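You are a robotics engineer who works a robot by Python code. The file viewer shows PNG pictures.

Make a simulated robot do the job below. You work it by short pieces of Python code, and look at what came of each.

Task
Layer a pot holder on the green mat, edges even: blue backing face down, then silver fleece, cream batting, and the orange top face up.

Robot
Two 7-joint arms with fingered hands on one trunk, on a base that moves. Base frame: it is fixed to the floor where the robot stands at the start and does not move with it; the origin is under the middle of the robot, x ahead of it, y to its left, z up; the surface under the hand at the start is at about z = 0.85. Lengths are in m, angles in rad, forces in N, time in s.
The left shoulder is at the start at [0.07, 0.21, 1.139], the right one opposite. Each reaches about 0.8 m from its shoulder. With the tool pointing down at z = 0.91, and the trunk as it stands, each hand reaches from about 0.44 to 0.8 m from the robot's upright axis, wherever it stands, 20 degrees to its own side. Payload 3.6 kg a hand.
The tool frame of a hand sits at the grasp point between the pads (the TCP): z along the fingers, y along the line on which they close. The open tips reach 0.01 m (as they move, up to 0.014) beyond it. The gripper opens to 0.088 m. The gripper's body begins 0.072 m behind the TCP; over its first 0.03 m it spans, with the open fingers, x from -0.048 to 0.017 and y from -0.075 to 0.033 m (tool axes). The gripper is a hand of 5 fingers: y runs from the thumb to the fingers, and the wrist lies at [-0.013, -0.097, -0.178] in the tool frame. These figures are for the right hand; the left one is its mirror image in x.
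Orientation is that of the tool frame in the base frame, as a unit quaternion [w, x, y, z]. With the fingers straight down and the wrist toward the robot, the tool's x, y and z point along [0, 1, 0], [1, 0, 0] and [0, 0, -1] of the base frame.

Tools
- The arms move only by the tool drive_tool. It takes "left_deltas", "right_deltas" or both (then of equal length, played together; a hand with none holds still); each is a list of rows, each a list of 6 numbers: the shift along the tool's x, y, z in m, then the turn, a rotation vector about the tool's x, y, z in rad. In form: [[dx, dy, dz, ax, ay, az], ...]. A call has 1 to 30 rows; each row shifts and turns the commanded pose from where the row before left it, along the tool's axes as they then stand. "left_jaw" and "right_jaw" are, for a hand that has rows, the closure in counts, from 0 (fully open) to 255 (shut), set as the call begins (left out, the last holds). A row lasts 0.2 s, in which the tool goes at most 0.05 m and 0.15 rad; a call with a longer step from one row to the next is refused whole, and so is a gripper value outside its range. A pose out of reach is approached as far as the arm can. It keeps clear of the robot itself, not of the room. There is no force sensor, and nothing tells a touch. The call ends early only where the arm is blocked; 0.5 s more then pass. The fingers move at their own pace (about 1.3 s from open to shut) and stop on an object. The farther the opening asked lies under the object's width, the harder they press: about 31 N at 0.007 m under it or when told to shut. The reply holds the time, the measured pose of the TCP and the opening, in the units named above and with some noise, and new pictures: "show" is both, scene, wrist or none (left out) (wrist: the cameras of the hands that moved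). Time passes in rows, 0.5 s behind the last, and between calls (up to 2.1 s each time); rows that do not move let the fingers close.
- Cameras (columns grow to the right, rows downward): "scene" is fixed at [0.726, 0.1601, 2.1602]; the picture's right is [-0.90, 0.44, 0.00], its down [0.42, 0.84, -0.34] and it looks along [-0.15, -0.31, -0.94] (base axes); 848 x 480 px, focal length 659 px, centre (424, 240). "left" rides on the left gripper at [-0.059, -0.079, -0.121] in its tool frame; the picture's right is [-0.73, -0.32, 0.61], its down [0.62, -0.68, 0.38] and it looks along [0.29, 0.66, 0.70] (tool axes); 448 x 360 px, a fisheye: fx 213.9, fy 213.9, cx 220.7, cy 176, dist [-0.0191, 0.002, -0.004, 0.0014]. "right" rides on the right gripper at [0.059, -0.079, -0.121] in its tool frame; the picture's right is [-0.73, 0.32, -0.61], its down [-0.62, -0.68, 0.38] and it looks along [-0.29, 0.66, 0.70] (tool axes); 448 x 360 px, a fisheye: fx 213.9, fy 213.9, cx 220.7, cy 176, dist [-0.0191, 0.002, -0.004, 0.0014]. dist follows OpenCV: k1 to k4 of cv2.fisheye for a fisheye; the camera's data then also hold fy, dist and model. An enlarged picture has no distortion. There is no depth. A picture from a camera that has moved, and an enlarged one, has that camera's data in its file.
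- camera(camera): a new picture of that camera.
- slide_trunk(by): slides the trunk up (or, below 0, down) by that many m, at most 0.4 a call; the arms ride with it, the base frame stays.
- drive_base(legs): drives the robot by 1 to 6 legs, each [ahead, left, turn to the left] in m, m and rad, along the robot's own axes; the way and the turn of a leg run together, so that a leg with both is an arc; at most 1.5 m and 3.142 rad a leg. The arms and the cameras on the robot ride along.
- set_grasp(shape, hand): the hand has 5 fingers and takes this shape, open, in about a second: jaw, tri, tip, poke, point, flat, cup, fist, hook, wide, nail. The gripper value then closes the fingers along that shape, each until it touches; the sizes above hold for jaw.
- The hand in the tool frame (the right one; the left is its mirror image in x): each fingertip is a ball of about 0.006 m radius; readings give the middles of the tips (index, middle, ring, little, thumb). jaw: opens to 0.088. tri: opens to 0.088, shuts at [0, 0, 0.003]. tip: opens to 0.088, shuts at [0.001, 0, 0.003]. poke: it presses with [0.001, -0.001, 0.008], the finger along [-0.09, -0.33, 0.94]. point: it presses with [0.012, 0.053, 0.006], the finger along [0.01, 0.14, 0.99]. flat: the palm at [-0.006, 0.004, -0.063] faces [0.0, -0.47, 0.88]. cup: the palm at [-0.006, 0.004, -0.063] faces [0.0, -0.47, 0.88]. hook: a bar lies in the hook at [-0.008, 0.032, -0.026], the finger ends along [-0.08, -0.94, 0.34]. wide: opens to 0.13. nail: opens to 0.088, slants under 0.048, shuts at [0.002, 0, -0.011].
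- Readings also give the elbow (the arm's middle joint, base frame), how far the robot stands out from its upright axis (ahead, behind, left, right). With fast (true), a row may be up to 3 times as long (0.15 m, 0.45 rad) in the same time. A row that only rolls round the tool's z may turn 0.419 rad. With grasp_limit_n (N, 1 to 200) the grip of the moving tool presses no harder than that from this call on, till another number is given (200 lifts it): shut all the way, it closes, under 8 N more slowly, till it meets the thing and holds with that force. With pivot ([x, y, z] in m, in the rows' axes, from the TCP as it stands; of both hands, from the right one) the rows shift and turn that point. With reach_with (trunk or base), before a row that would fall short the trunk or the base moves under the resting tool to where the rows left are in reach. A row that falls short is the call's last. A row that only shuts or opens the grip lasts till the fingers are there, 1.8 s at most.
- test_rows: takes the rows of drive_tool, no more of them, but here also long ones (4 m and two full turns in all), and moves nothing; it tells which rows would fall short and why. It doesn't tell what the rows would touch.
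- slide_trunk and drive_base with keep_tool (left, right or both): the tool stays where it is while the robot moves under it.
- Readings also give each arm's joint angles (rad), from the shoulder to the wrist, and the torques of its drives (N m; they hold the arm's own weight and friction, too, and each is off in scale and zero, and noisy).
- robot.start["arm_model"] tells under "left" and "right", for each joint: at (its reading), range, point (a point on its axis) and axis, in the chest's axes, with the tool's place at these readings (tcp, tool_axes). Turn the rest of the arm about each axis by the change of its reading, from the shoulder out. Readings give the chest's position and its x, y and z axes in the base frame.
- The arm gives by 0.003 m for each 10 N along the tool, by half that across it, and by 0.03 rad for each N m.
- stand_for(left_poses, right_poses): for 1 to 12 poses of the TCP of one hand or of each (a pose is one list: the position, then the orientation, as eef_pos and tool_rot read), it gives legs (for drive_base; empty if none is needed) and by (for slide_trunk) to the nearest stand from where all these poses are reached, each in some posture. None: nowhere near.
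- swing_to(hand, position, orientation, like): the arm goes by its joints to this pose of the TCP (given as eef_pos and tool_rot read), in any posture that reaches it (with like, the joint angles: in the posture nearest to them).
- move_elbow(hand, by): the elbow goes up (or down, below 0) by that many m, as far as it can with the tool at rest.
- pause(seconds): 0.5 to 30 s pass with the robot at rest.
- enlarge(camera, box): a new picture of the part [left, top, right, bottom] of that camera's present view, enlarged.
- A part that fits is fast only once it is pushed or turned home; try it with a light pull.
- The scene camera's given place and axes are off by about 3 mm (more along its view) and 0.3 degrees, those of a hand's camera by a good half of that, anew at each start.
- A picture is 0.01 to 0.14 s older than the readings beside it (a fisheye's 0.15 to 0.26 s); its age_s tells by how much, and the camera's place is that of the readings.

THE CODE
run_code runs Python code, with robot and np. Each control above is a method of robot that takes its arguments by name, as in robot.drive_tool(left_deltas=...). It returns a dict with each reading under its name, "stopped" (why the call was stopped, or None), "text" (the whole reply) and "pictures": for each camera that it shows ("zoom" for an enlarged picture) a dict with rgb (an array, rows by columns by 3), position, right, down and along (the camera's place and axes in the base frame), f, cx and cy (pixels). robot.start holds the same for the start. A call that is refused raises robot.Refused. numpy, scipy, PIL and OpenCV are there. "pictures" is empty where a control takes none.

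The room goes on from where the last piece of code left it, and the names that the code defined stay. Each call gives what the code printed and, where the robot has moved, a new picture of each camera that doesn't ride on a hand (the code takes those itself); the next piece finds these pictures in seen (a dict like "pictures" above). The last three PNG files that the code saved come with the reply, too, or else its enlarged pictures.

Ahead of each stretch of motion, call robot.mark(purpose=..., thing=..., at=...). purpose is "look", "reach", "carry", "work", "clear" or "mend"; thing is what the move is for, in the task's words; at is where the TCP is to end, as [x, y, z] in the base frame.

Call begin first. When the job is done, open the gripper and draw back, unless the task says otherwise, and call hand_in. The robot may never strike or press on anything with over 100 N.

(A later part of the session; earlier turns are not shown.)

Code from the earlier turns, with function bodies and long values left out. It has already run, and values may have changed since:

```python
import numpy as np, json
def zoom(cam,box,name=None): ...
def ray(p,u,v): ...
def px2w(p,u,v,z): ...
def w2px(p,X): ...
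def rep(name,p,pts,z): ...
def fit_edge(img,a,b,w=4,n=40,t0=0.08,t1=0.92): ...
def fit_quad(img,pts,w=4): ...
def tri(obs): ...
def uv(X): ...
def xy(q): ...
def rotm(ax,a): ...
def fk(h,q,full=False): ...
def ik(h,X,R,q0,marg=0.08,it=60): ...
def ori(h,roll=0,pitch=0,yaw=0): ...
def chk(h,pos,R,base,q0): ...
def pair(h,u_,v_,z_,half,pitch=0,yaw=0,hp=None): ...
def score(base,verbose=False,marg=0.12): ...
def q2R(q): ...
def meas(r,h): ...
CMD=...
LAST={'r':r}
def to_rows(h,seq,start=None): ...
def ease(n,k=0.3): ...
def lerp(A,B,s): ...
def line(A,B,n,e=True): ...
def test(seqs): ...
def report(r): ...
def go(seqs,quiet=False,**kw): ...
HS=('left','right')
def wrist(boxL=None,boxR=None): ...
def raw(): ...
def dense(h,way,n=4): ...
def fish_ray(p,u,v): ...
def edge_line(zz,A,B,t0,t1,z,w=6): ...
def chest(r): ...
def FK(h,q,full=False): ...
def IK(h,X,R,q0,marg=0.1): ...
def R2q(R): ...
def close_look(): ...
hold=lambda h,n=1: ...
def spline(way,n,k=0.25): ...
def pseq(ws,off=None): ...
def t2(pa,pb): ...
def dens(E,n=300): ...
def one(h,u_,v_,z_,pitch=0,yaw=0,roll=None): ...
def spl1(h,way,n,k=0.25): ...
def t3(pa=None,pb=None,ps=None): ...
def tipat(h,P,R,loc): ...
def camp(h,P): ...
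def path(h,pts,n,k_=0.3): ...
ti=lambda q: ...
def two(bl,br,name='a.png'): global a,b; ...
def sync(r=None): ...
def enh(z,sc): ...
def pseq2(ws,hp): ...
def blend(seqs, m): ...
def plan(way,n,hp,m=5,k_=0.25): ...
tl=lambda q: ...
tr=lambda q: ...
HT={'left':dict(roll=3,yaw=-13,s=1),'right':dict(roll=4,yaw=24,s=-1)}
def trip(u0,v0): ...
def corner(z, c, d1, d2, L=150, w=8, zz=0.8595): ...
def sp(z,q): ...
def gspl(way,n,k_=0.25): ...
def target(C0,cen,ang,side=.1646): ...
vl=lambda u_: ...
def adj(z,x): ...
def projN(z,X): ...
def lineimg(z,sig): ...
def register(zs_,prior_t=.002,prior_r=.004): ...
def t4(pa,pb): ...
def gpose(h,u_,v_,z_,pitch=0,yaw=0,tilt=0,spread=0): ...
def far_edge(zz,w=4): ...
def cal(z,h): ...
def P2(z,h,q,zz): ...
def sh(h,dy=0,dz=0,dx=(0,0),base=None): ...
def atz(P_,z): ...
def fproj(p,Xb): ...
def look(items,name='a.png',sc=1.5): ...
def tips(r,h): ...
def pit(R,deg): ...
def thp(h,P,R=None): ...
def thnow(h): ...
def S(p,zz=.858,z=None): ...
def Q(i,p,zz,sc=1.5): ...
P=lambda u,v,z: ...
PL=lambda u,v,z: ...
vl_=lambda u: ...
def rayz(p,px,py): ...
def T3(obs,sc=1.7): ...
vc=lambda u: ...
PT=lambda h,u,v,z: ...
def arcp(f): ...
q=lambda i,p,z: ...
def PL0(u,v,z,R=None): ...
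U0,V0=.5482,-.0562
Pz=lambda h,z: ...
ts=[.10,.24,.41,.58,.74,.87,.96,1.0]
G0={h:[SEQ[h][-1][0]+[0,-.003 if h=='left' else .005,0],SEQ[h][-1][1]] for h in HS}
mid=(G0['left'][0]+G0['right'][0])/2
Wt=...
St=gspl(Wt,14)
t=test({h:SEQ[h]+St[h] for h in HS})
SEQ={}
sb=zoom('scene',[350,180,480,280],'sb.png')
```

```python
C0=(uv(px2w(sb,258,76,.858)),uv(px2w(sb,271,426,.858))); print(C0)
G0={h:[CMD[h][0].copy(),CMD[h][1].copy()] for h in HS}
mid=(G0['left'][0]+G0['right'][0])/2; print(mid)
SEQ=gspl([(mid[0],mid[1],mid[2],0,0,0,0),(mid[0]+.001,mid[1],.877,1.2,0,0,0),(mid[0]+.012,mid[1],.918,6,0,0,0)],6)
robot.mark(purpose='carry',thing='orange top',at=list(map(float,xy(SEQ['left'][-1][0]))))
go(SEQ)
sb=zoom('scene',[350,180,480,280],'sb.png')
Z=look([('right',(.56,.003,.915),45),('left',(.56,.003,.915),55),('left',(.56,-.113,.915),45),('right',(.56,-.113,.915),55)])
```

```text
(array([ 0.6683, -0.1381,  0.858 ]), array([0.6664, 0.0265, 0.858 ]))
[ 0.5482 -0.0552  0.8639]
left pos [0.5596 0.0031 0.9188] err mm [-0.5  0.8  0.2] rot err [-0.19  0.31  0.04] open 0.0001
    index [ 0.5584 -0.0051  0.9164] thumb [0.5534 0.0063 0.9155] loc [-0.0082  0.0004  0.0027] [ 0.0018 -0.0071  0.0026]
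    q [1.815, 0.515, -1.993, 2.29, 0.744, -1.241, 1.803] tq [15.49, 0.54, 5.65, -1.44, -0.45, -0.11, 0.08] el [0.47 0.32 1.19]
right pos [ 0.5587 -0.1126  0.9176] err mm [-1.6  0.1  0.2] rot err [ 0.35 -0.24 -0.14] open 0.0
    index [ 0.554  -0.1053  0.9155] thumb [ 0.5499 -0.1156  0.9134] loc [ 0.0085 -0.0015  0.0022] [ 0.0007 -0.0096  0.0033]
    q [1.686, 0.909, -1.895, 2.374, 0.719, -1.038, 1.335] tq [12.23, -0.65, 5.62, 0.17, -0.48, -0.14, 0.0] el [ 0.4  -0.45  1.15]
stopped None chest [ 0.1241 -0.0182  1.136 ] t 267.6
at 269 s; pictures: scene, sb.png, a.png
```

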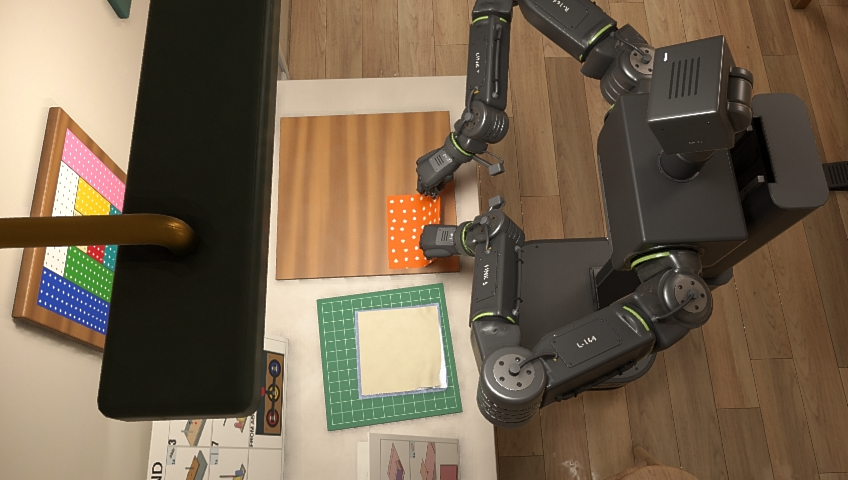

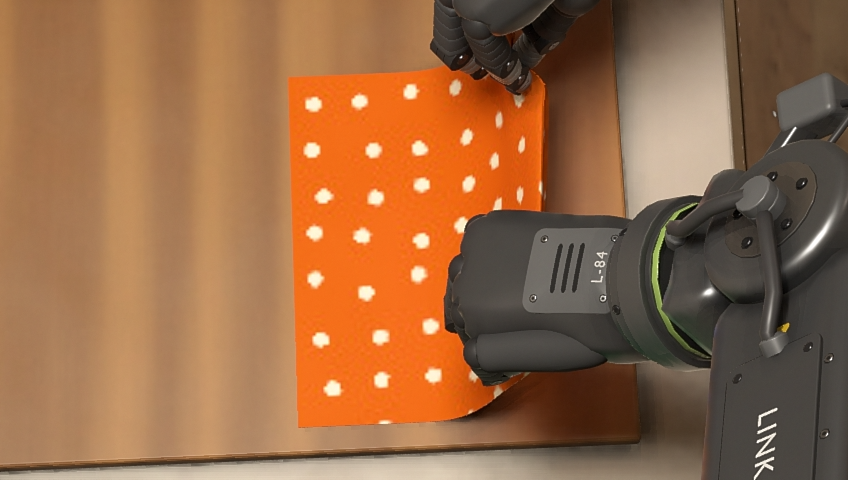

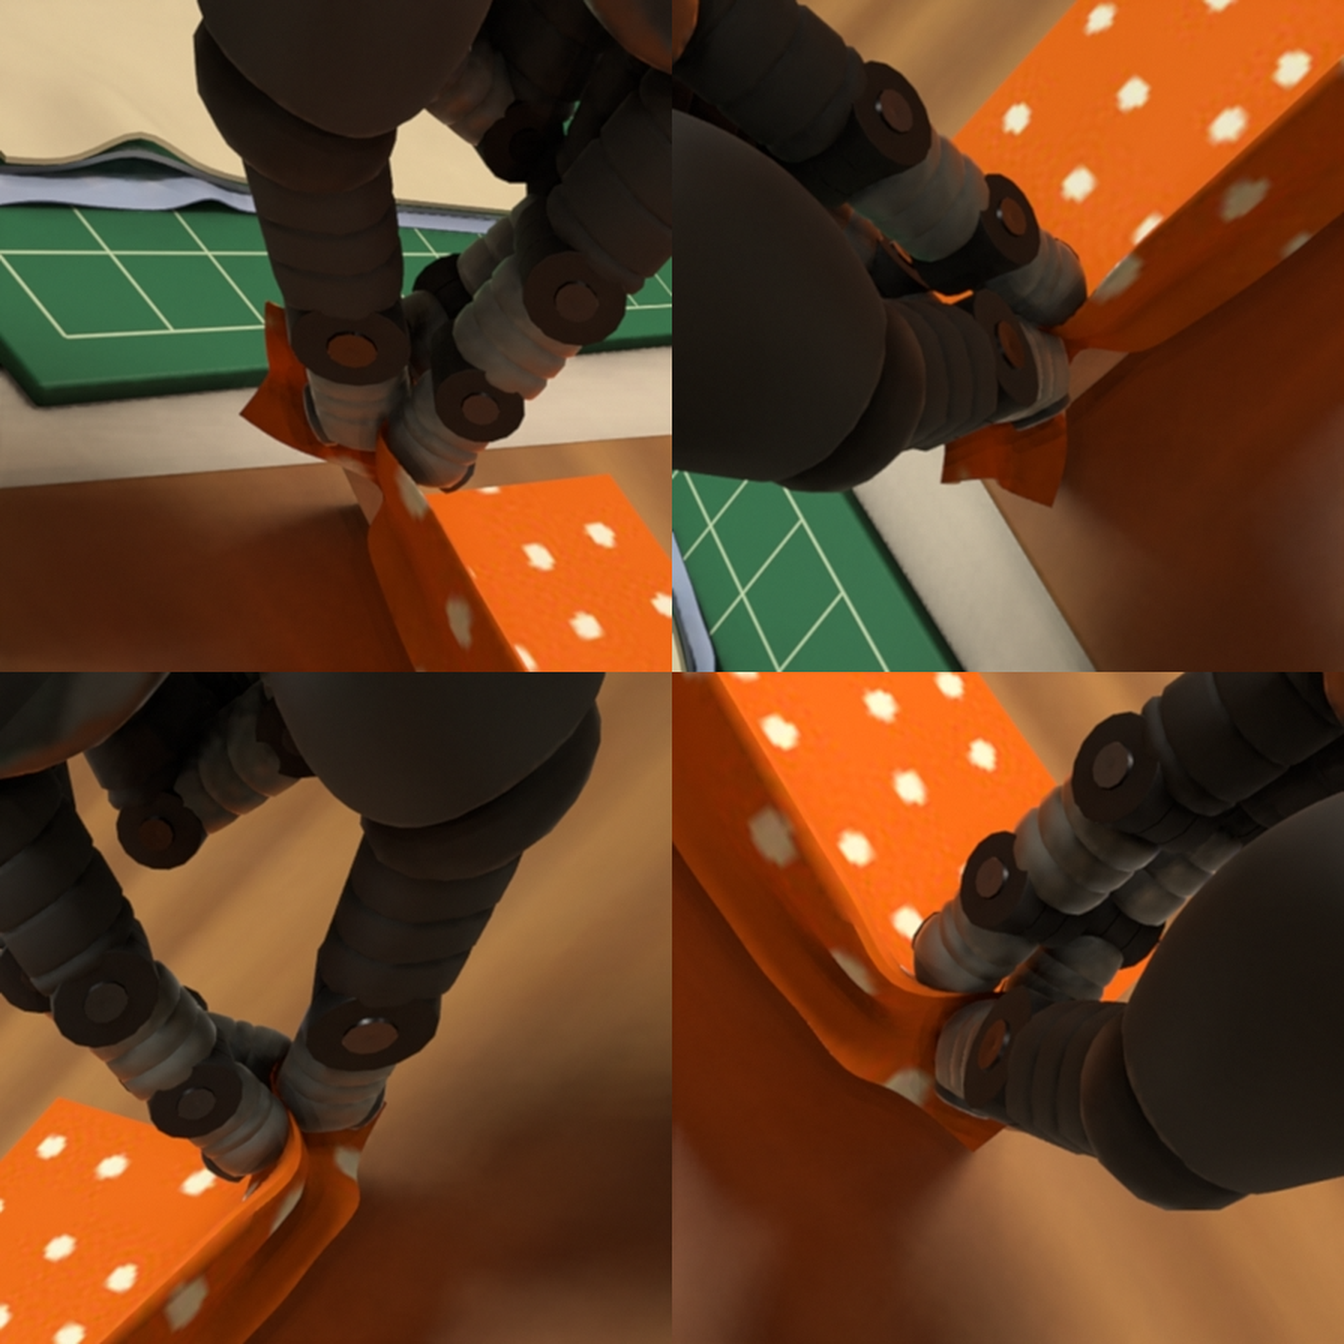

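```python
print(S((289,77),.858,sb),S((299,428),.858,sb))
ANG=2.4; CEN=(.7165-.0823*np.cos(np.radians(ANG)),.199-.0823*np.sin(np.radians(ANG)))
tg=target(C0,CEN,ANG); tu,tv,yw,fm=tg; print(tg)
yw=2.0
vo=lambda u: tv+(u-tu)*np.tan(np.radians(ANG))
W=[(mid[0]+.012,mid[1],.918,6,0,0,0),(.585,mid[1],.965,9,0,0,0),(.608,-.042,1.015,10,0,0,0),(.635,.03,1.040,10,.5,0,0),(.68,.14,1.040,10,1.5,0,0),(.712,vo(.712),1.022,10,yw,0,0)]
SEQ=gspl(W,21)
t=test(SEQ)
if 'every row' in t['text']:
    robot.mark(purpose='carry',thing='orange top',at=list(map(float,xy(SEQ['left'][-1][0]))))
    go(SEQ)
    s=zoom('scene',[335,290,455,410],'s.png')
    Z=look([('left',(.712,.2,.885),55),('right',(.712,.2,.885),55),('left',(.705,.18,1.0),110),('right',(.705,.22,1.0),110)],sc=1.5)
```

```text
[ 0.6545 -0.1369  0.858 ] [0.6544 0.028  0.858 ]
(np.float64(0.5973720530455168), np.float64(0.1959591630820893), np.float64(1.7302984760240405), array([0.7165, 0.199 , 0.    ]))
every row is in reach
left fingertips at the last pose, as now bent (base frame): [[0.75, -0.055, 1.02], [0.76, -0.04, 1.02], [0.756, -0.024, 1.076], [0.76, -0.015, 1.081], [0.75, -0.045, 1.019]]
right fingertips at the last pose, as now bent (base frame): [[0.709, -0.148, 1.022], [0.714, -0.162, 1.021], [0.698, -0.179, 1.077], [0.697, -0.189, 1.081], [0.702, -0.158, 1.02]]
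left pos [0.7107 0.2594 1.0228] err mm [0.8 1.2 0.2] rot err [-0.23  0.21  0.09] open 0.0001
    index [0.7107 0.2525 1.02  ] thumb [0.7061 0.2617 1.0187] loc [-0.0067  0.0008  0.0031] [ 0.0014 -0.0056  0.0032]
    q [2.012, 1.119, -1.977, 1.829, 1.29, -0.812, 0.675] tq [15.07, -3.15, 7.1, -3.05, -0.62, 0.19, 0.04] el [0.35 0.46 1.19]
right pos [0.7119 0.1438 1.0241] err mm [-2.2  0.5  2.7] rot err [ 0.27 -0.   -0.3 ] open 0.0
    index [0.7085 0.1526 1.0224] thumb [0.7059 0.1405 1.0199] loc [0.0094 0.0005 0.0018] [-0.0004 -0.0074  0.0031]
    q [1.787, -0.019, -1.705, 1.281, 1.138, -0.998, 1.049] tq [18.5, 3.29, 5.49, -1.18, -0.58, -0.19, -0.06] el [ 0.49 -0.19  1.2 ]
stopped None chest [ 0.1247 -0.0169  1.1364] t 275.9
at 277 s; pictures: scene, s.png, a.png
```

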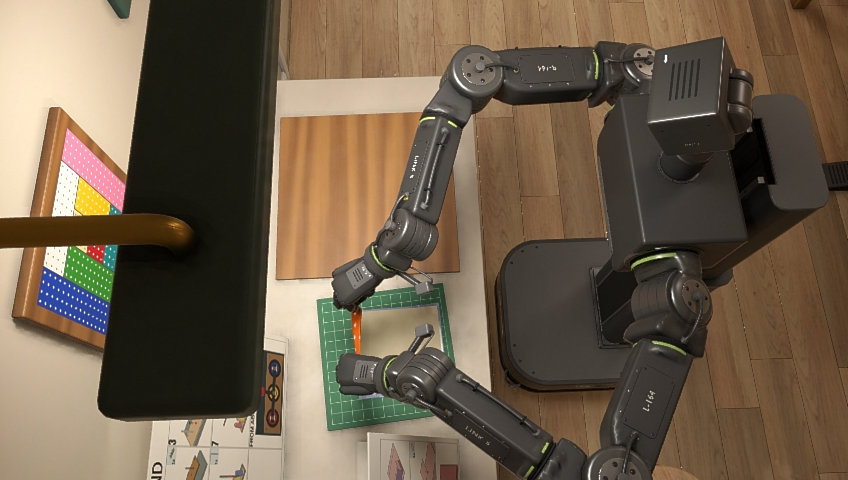

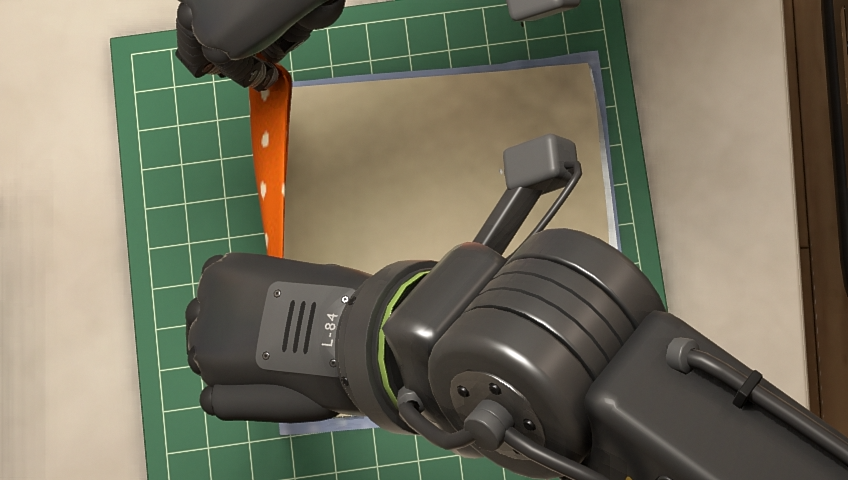

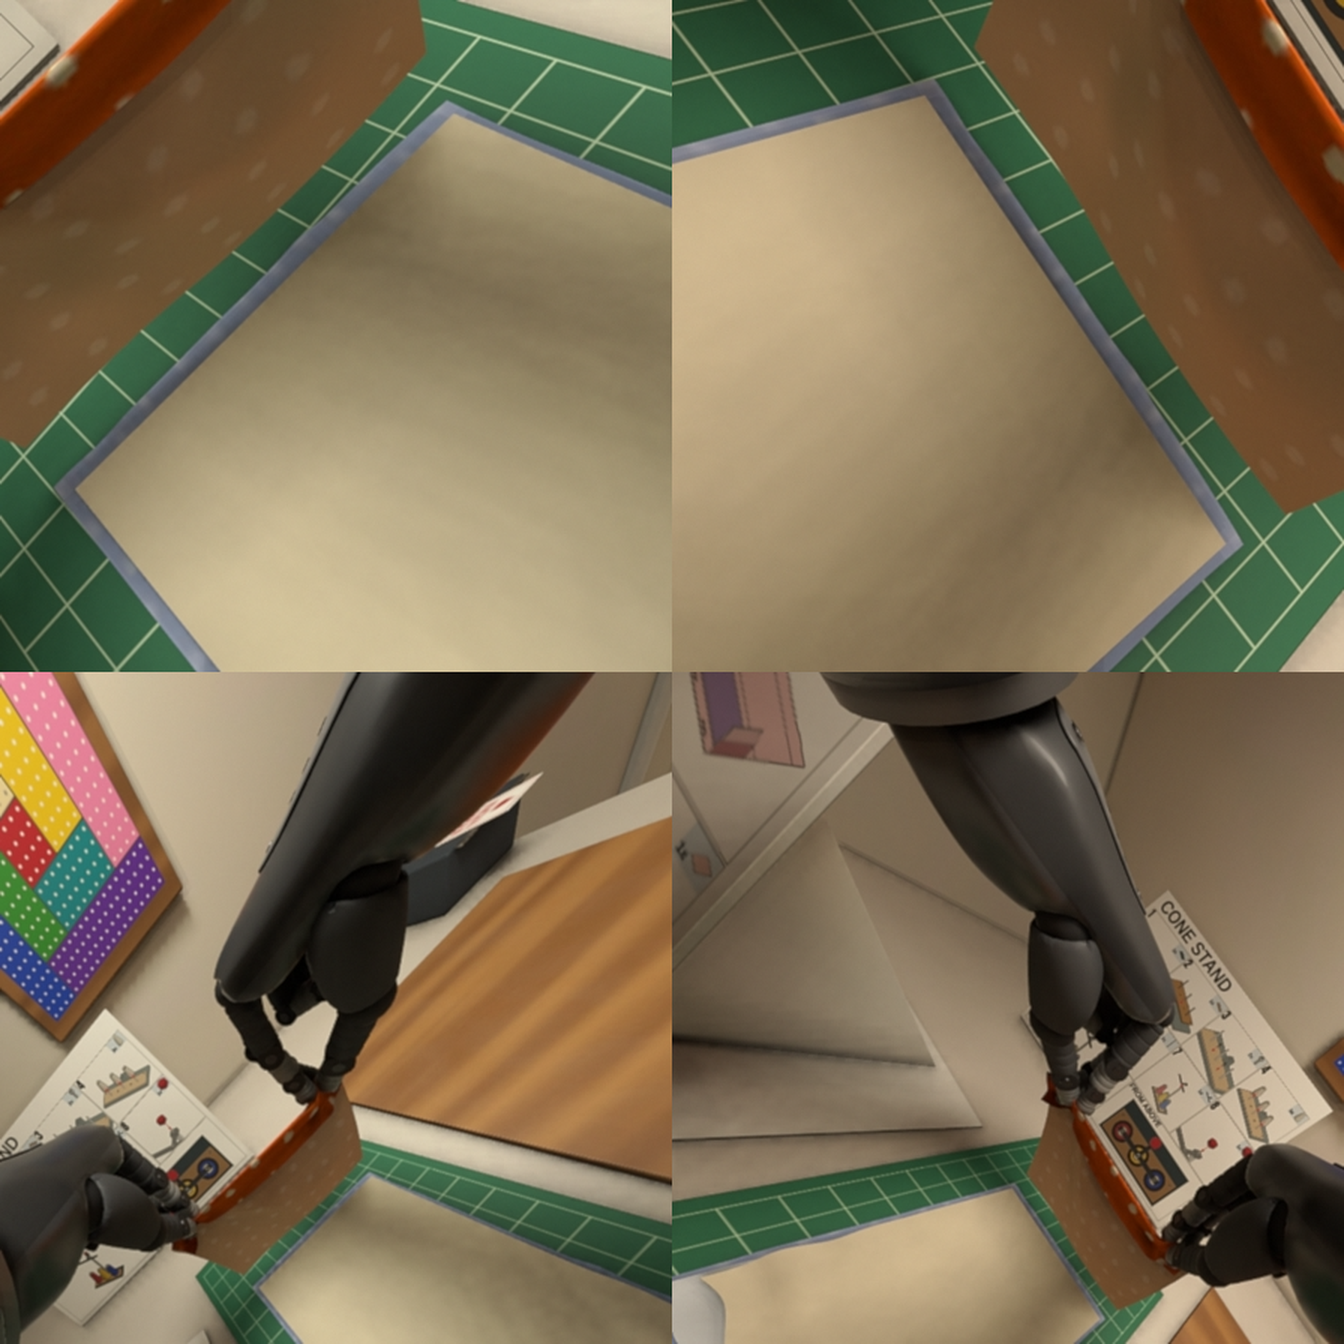

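```python
for nm,pa,pb in [('BR',(426,50),(1287,513)),('BL',(27,448),(976,46)),('cFR',(455,113),(1226,543)),('cFL',(76,487),(925,96))]:
    print(nm,T3([(0,pa),(1,pb)],1.5))
print('flap mid',T3([(2,(280,1165)),(3,(1110,1195))],1.5))
```

```text
BR (array([0.7259, 0.1163, 0.8845]), [0.0, 0.0])
BL (array([0.7225, 0.2839, 0.8796]), [0.3, 0.3])
cFR (array([0.7223, 0.1165, 0.8509]), [0.1, 0.1])
cFL (array([0.7149, 0.2847, 0.8523]), [0.3, 0.3])
flap mid (array([0.6995, 0.1932, 1.0022]), [0.8, 0.8])
at 277 s; pictures: none, as the robot has not moved
```

```python
zs=.861; Y=2.6
W4=[W[-1],(.7125,vo(.7125)-.0003,1.004,10,2.3,0,0),(.7095,vo(.7095)-.0005,.991,10,Y,0,0),(.693,vo(.693)-.0005,zs+.116,10,Y,0,0),(.667,vo(.667)-.0005,zs+.096,9,Y,0,0),(.638,vo(.638)-.0005,zs+.067,8,Y,0,0),(.615,vo(.615)-.0005,.897,7,Y,0,0)]
Sb=gspl(W4,18)
t=test(Sb)
if 'every row' in t['text']:
    robot.mark(purpose='carry',thing='orange top',at=list(map(float,xy(Sb['left'][-1][0]))))
    go(Sb)
    s=zoom('scene',[335,290,455,410],'s.png')
    Z=look([('right',(.62,.265,.878),50),('left',(.64,.2,.87),110),('left',(.62,.125,.878),50),('right',(.64,.2,.87),110)])
```

```text
every row is in reach
left fingertips at the last pose, as now bent (base frame): [[0.659, -0.02, 0.895], [0.669, -0.005, 0.894], [0.667, 0.01, 0.952], [0.671, 0.02, 0.956], [0.658, -0.009, 0.894]]
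right fingertips at the last pose, as now bent (base frame): [[0.621, -0.113, 0.897], [0.625, -0.127, 0.896], [0.612, -0.145, 0.952], [0.611, -0.155, 0.956], [0.613, -0.122, 0.895]]
left pos [0.6106 0.2553 0.8961] err mm [-1.7  1.7 -1.5] rot err [0.18 0.05 0.21] open 0.0001
    index [0.6105 0.2484 0.8933] thumb [0.6057 0.2575 0.8922] loc [-0.0067  0.0008  0.0031] [ 0.0014 -0.0056  0.0032]
    q [1.861, 1.326, -2.142, 2.183, 0.798, -0.757, 1.047] tq [10.49, -1.84, 6.31, -1.31, -0.48, 0.14, 0.06] el [0.29 0.48 1.15]
right pos [0.6183 0.1383 0.8979] err mm [ 0.6 -0.5  1.5] rot err [ 0.46 -0.01 -0.4 ] open 0.0
    index [0.6132 0.1454 0.8961] thumb [0.6122 0.1349 0.894 ] loc [ 0.0086 -0.0016  0.0019] [-0.0004 -0.0074  0.0031]
    q [1.632, 0.031, -1.85, 1.653, 0.813, -1.054, 1.48] tq [16.78, 1.24, 6.02, -0.64, -0.37, -0.28, -0.13] el [ 0.5  -0.21  1.14]
stopped None chest [ 0.1241 -0.0182  1.1332] t 283.5
at 284 s; pictures: scene, s.png, a.png
```

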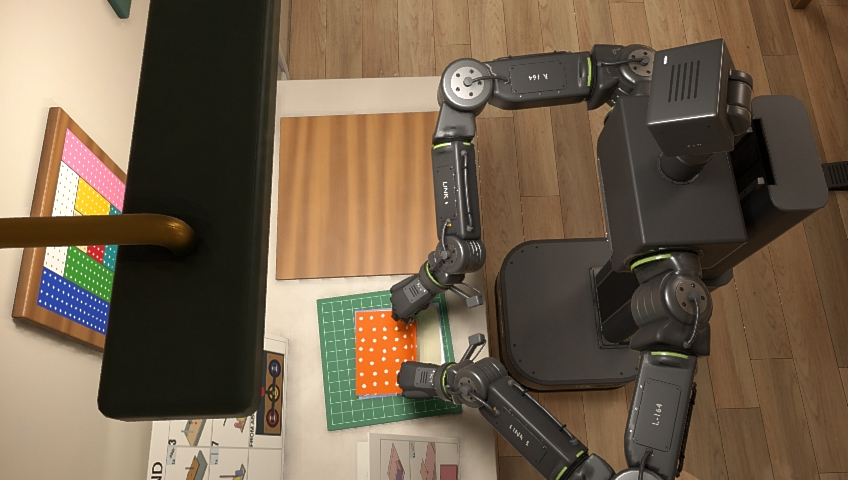

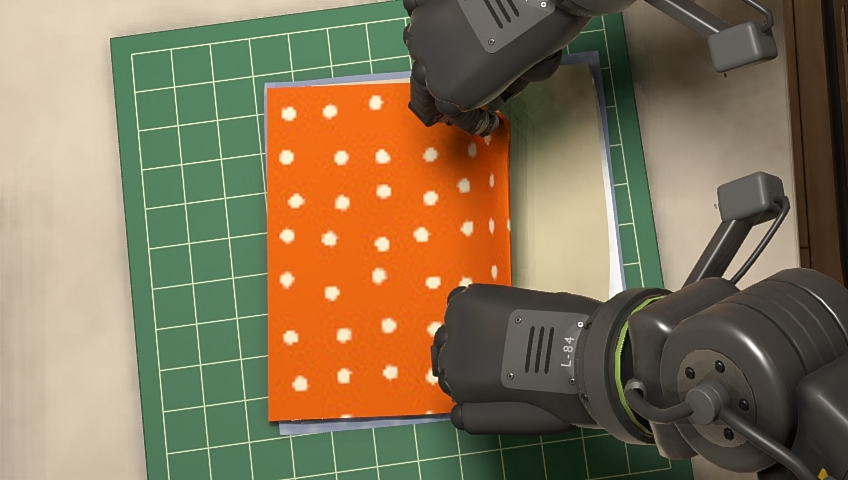

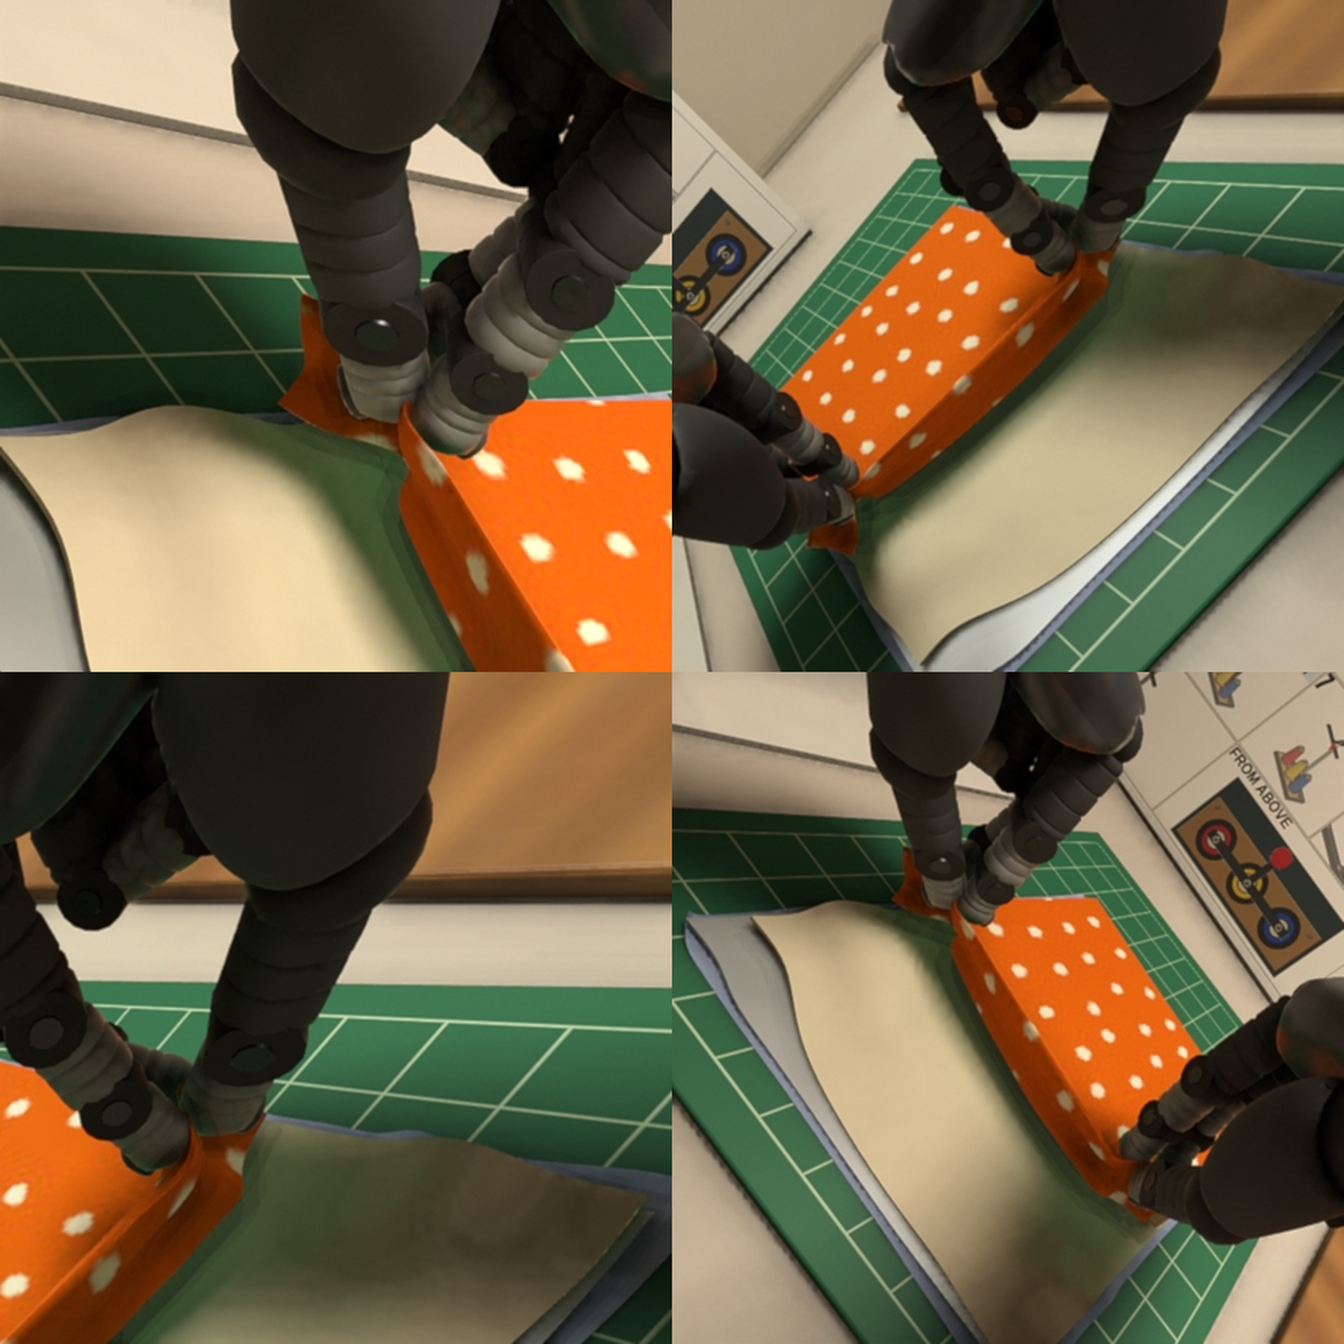

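```python
print('oFR',S((267,88),.862),'oFL',S((269,421),.862),'right edge',S((410,84),.862),'left edge',S((450,414),.862))
Z=look([('left',(.607,.197,.882),52),('right',(.607,.197,.882),52)],sc=1.7)
s2=zoom('scene',[385,310,440,370],'s2.png')
```

```text
oFR [0.7235 0.1166 0.862 ] oFL [0.7241 0.281  0.862 ] right edge [0.6515 0.1177 0.862 ] left edge [0.6367 0.2816 0.862 ]
at 284 s; pictures: a.png, s2.png
```

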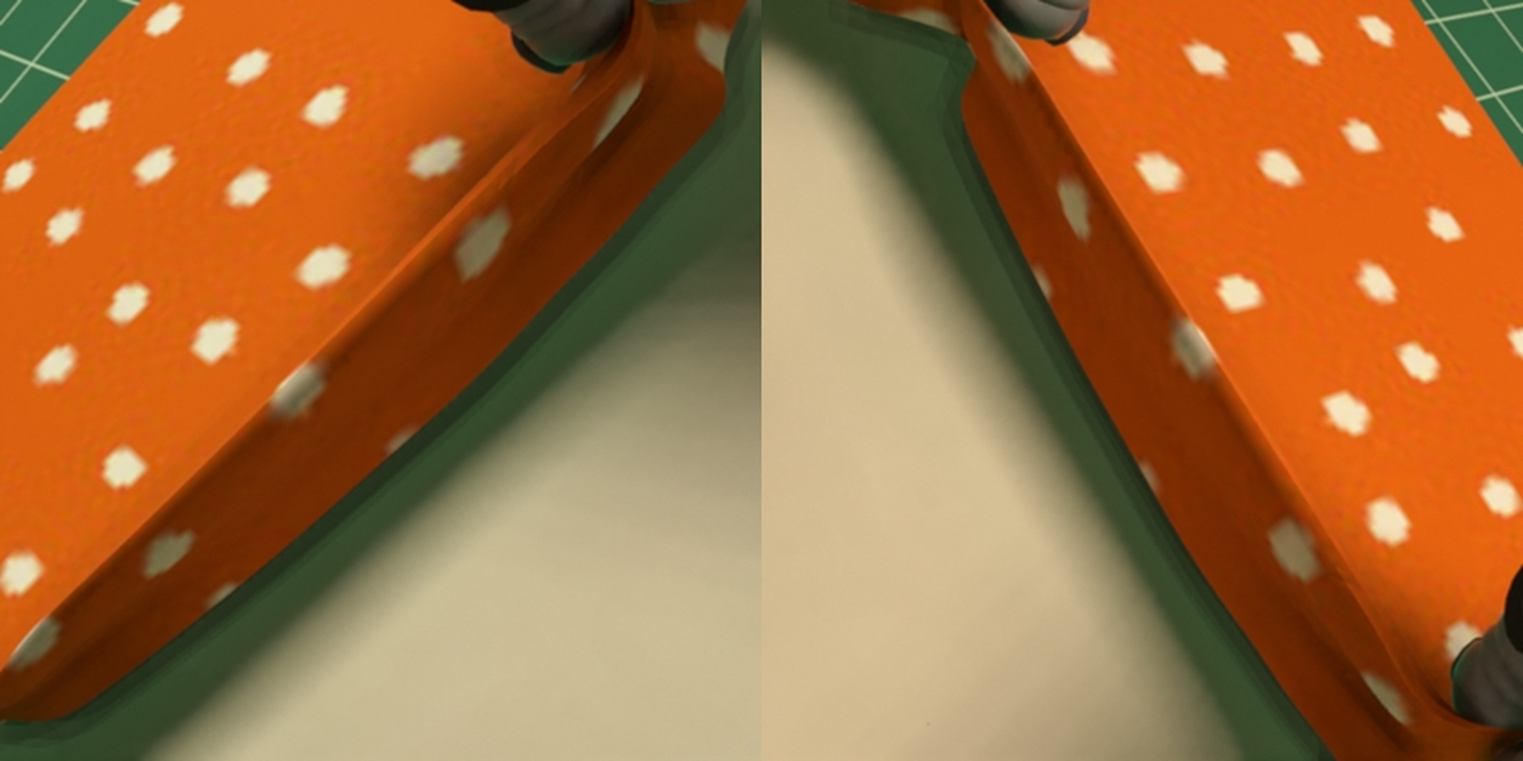

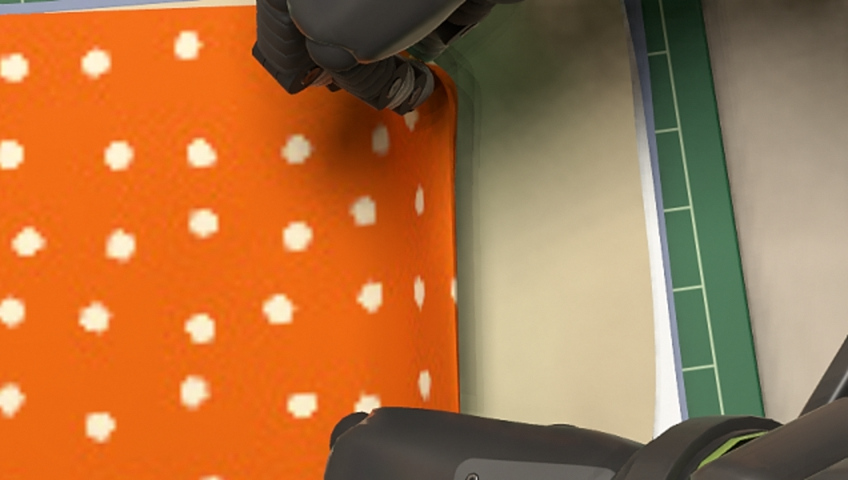

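```python
import inspect
print(W4[-1], G0)
s=zoom('scene',[335,290,455,410],'s.png')
r=LAST['r']; print(r['text'][:1500])
```

```text
(0.615, np.float64(0.19619799296404644), 0.897, 7, 2.6, 0, 0) {'left': [array([0.5482, 0.0023, 0.8645]), array([[ 0.2246,  0.9744, -0.0118],
       [ 0.973 , -0.225 , -0.051 ],
       [-0.0523,  0.    , -0.9986]])], 'right': [array([ 0.5482, -0.1127,  0.8632]), array([[-0.4057,  0.9135, -0.0284],
       [ 0.9113,  0.4067,  0.0637],
       [ 0.0698,  0.    , -0.9976]])]}
clock: 283.5
left_eef_pos: [0.6617, -0.0119, 0.8961]
left_tool_rot: [0.057, 0.882, 0.468, 0.018]
left_opening: 0.0001
left_shape: tri
left_fingertips: [[-0.0067, 0.0008, 0.0031], [0.0107, -0.0003, 0.0041], [0.0209, -0.0035, -0.0558], [0.0317, -0.0038, -0.0598], [0.0014, -0.0056, 0.0032]]
left_joint angles: [1.861, 1.326, -2.142, 2.183, 0.798, -0.757, 1.047]
left_joint torques: [10.49, -1.84, 6.31, -1.31, -0.48, 0.14, 0.06]
left_elbow: [0.462, 0.3248, 1.1459]
right_eef_pos: [0.6217, -0.1221, 0.8979]
right_tool_rot: [0.03, 0.689, 0.722, 0.051]
right_opening: 0.0
right_shape: tri
right_fingertips: [[0.0086, -0.0016, 0.0019], [-0.0048, 0.0034, 0.0031], [-0.0209, -0.004, -0.0547], [-0.0312, -0.0044, -0.0591], [-0.0004, -0.0074, 0.0031]]
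right_joint angles: [1.632, 0.031, -1.85, 1.653, 0.813, -1.054, 1.48]
right_joint torques: [16.78, 1.24, 6.02, -0.64, -0.37, -0.28, -0.13]
right_elbow: [0.3695, -0.3926, 1.1439]
left joints allow a turn about the tool's z of: [0.349, -2.269]
right joints allow a turn about the tool's z of: [1.047, -0.698]
trunk travel left (down, up): [-0.67, 0.27]
robot x, y, heading: [0.1013, -0.0667, -0.416]
stands out: [0.532, 0.267, 0.575, 0.269]
chest position: [0.1063, -0.0666, 1.1332]
chest axes: [[0.9146, -0.4044, -0.0027], [0.4044, 0.9146, -0.0017], [0.0031, 0.0004, 1.0]]
at 284 s; pictures: s.png
```

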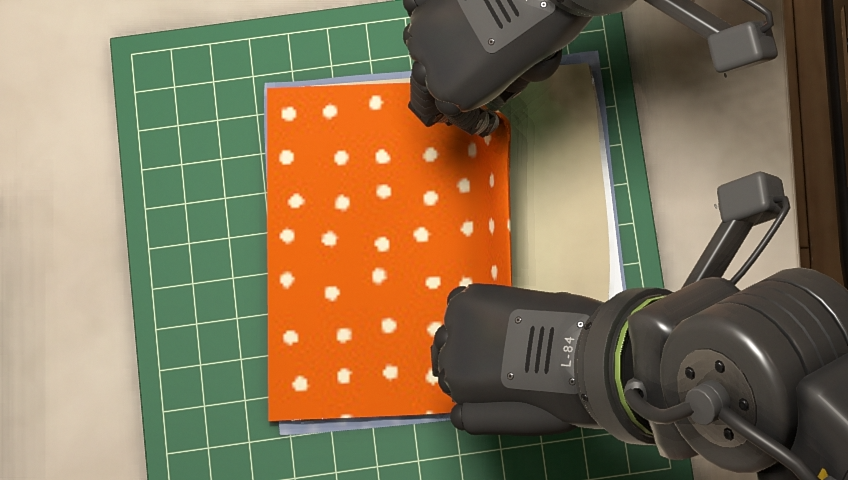

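```python
Z=look([('left',(0.61,0.17,0.875),55),('right',(0.61,0.225,0.875),55),('left',(0.61,0.255,0.885),45),('right',(0.615,0.138,0.885),45)],sc=1.7)
print({h:(np.round(CMD[h][0],4)) for h in HS})
print([np.round(gpose(h,*W4[-1])[0],4) for h in HS])
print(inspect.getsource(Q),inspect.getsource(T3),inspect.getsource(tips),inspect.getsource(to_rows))
```

```text
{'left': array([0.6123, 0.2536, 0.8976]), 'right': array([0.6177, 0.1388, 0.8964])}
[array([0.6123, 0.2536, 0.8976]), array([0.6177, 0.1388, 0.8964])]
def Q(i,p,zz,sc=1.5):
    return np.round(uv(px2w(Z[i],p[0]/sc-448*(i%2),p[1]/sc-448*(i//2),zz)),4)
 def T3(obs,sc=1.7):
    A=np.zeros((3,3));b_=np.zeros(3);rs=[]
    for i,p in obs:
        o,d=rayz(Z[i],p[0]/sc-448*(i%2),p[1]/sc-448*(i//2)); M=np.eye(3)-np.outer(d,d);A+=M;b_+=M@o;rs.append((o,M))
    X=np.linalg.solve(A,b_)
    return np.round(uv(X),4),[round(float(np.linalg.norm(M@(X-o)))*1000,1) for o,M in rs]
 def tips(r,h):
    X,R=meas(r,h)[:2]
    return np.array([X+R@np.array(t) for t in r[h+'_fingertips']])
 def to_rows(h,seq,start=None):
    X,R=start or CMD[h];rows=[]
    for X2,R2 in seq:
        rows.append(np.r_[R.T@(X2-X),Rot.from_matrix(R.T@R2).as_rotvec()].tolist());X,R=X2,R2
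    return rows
at 284 s; pictures: a.png
```

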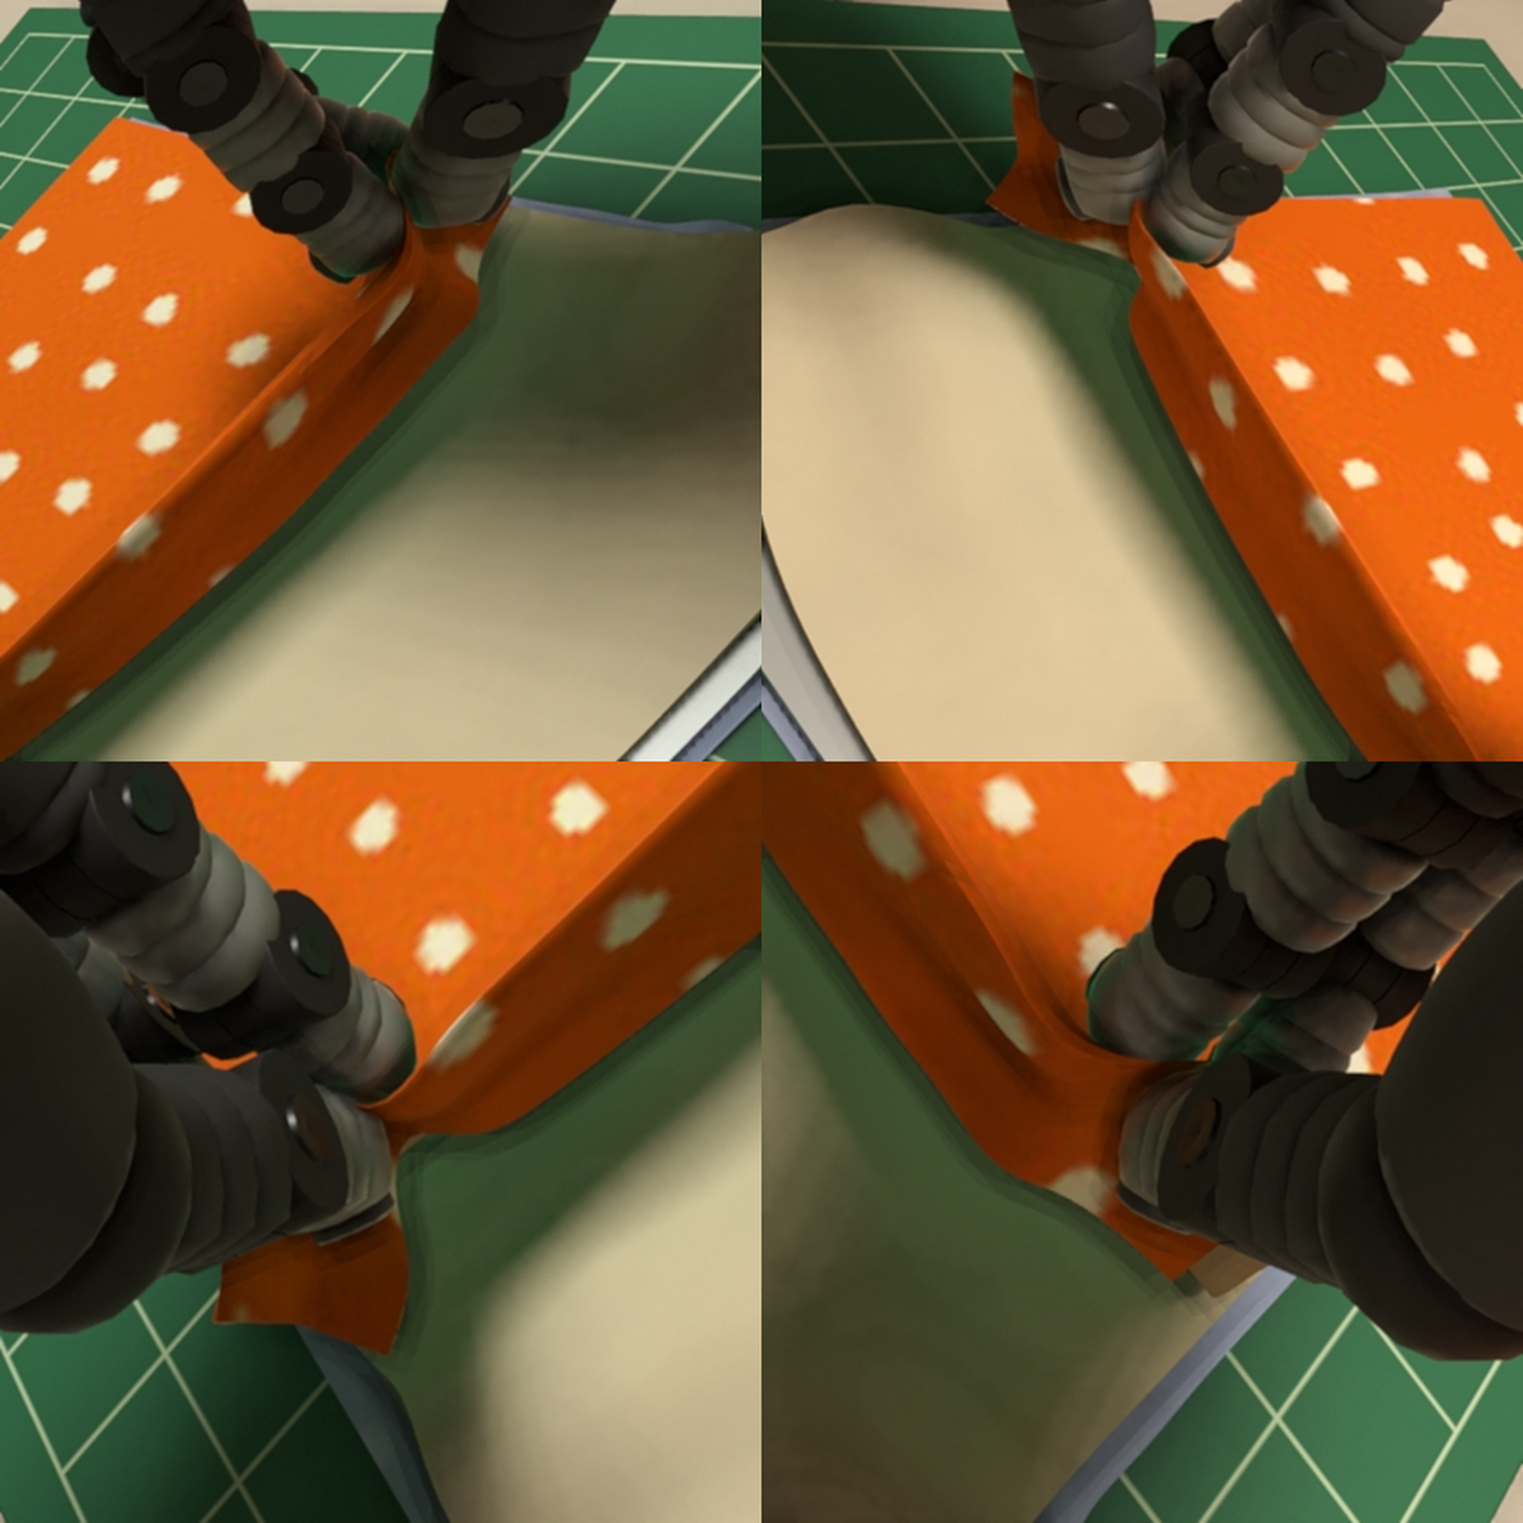

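```python
w0=W4[-1]
W5=[w0,(0.6100,w0[1]-0.004,0.900,6,4.9,0,0)]
sq=gspl(W5,6)
t=test(sq);print('every row' in t['text'])
robot.mark(purpose='carry',thing='orange top',at=list(map(float,xy(sq['left'][-1][0]))))
r=go(sq)
s=zoom('scene',[335,290,455,410],'s.png')
```

```text
every row is in reach
left fingertips at the last pose, as now bent (base frame): [[0.651, -0.021, 0.898], [0.66, -0.005, 0.896], [0.659, 0.009, 0.955], [0.663, 0.019, 0.959], [0.65, -0.01, 0.897]]
right fingertips at the last pose, as now bent (base frame): [[0.615, -0.115, 0.9], [0.62, -0.129, 0.899], [0.609, -0.148, 0.955], [0.609, -0.158, 0.959], [0.609, -0.125, 0.898]]
True
left pos [0.606  0.2512 0.9009] err mm [1.  1.7 0.3] rot err [-0.14  0.04 -0.18] open 0.0001
    index [0.6061 0.2443 0.8981] thumb [0.601  0.2533 0.8971] loc [-0.0067  0.0008  0.0031] [ 0.0014 -0.0056  0.0032]
    q [1.864, 1.325, -2.128, 2.215, 0.803, -0.813, 1.093] tq [11.73, -2.92, 6.89, -1.3, -0.31, 0.1, 0.08] el [0.29 0.49 1.15]
right pos [0.6163 0.1362 0.9003] err mm [1.3 1.3 0.9] rot err [ 0.44 -0.36 -0.17] open 0.0
    index [0.6109 0.1431 0.8985] thumb [0.6103 0.1326 0.8964] loc [ 0.0086 -0.0016  0.0019] [-0.0004 -0.0074  0.0031]
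    q [1.641, 0.054, -1.845, 1.672, 0.84, -1.023, 1.431] tq [17.3, 1.92, 6.27, -0.53, -0.39, -0.21, -0.07] el [ 0.5  -0.22  1.15]
stopped None chest [ 0.1241 -0.0183  1.1332] t 285.1
at 285 s; pictures: scene, s.png
```

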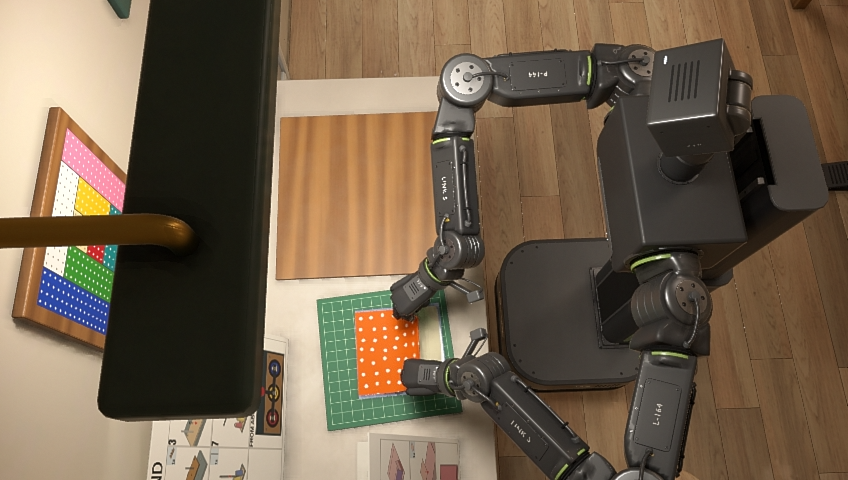

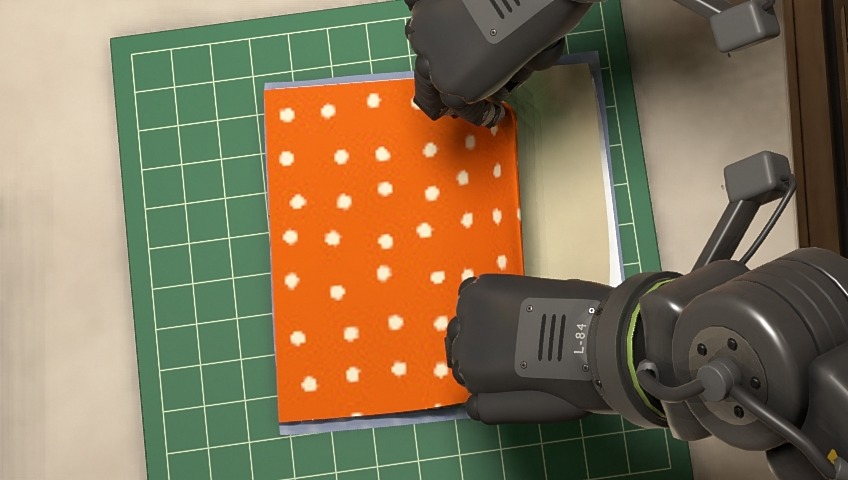

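```python
print(S((266,90),.862),S((279,422),.862), S((265,83),.856),S((280,435),.856))
s2=zoom('scene',[350,300,400,330],'s2.png');s3=zoom('scene',[350,375,400,405],'s3.png')
```

```text
[0.724  0.1176 0.862 ] [0.7193 0.2817 0.862 ] [0.725  0.1124 0.856 ] [0.7194 0.2872 0.856 ]
at 288 s; pictures: s2.png, s3.png
```

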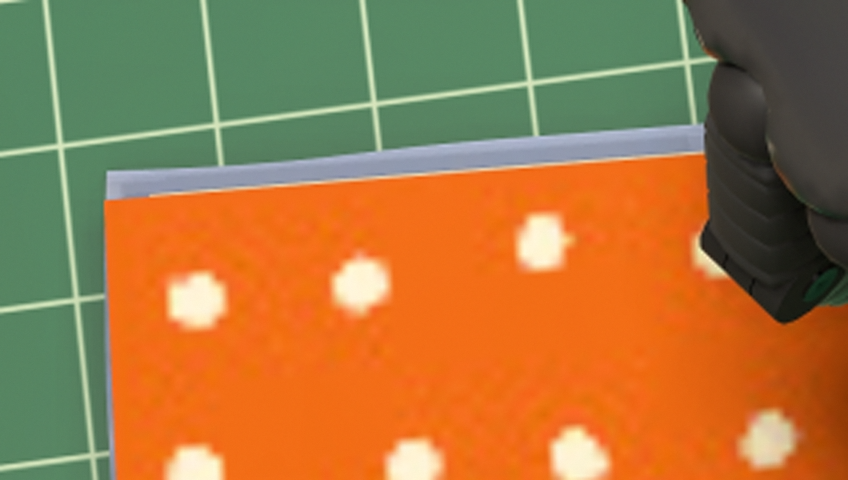

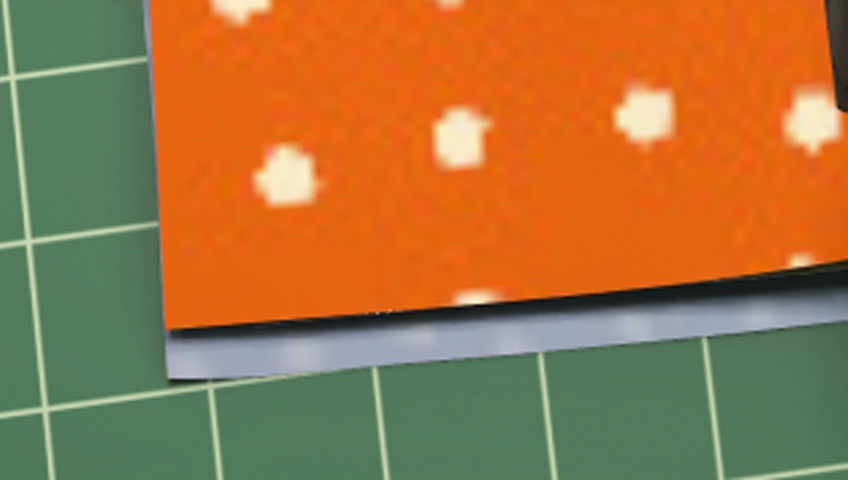

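```python
w0=W5[-1]
W6=[w0,(0.6060,w0[1]-0.0005,0.901,5,5.3,0,0)]
sq=gspl(W6,5)
robot.mark(purpose='carry',thing='orange top',at=list(map(float,xy(sq['left'][-1][0]))))
r=go(sq)
s=zoom('scene',[335,290,455,410],'s.png')
Z=look([('left',(0.605,0.17,0.875),55),('right',(0.605,0.225,0.875),55),('left',(0.60,0.25,0.89),45),('right',(0.61,0.135,0.89),45)],sc=1.7)
```

```text
left pos [0.5995 0.2497 0.903 ] err mm [-1.2  0.8  1.4] rot err [-0.07  0.21  0.16] open 0.0001
    index [0.5996 0.2429 0.9002] thumb [0.5944 0.2517 0.8993] loc [-0.0067  0.0008  0.0031] [ 0.0014 -0.0056  0.0032]
    q [1.855, 1.321, -2.129, 2.222, 0.806, -0.827, 1.107] tq [11.17, -2.75, 6.64, -1.07, -0.4, 0.13, 0.07] el [0.29 0.48 1.15]
right pos [0.612  0.134  0.9018] err mm [ 0.6 -0.4  1.4] rot err [ 0.48 -0.39 -0.14] open 0.0
    index [0.6065 0.1409 0.9001] thumb [0.6059 0.1303 0.898 ] loc [ 0.0086 -0.0016  0.0019] [-0.0004 -0.0074  0.0031]
    q [1.641, 0.061, -1.854, 1.677, 0.857, -1.009, 1.426] tq [17.5, 1.99, 6.32, -0.42, -0.42, -0.18, -0.04] el [ 0.5  -0.22  1.15]
stopped None chest [ 0.1243 -0.0168  1.1382] t 290.3
at 292 s; pictures: scene, s.png, a.png
```

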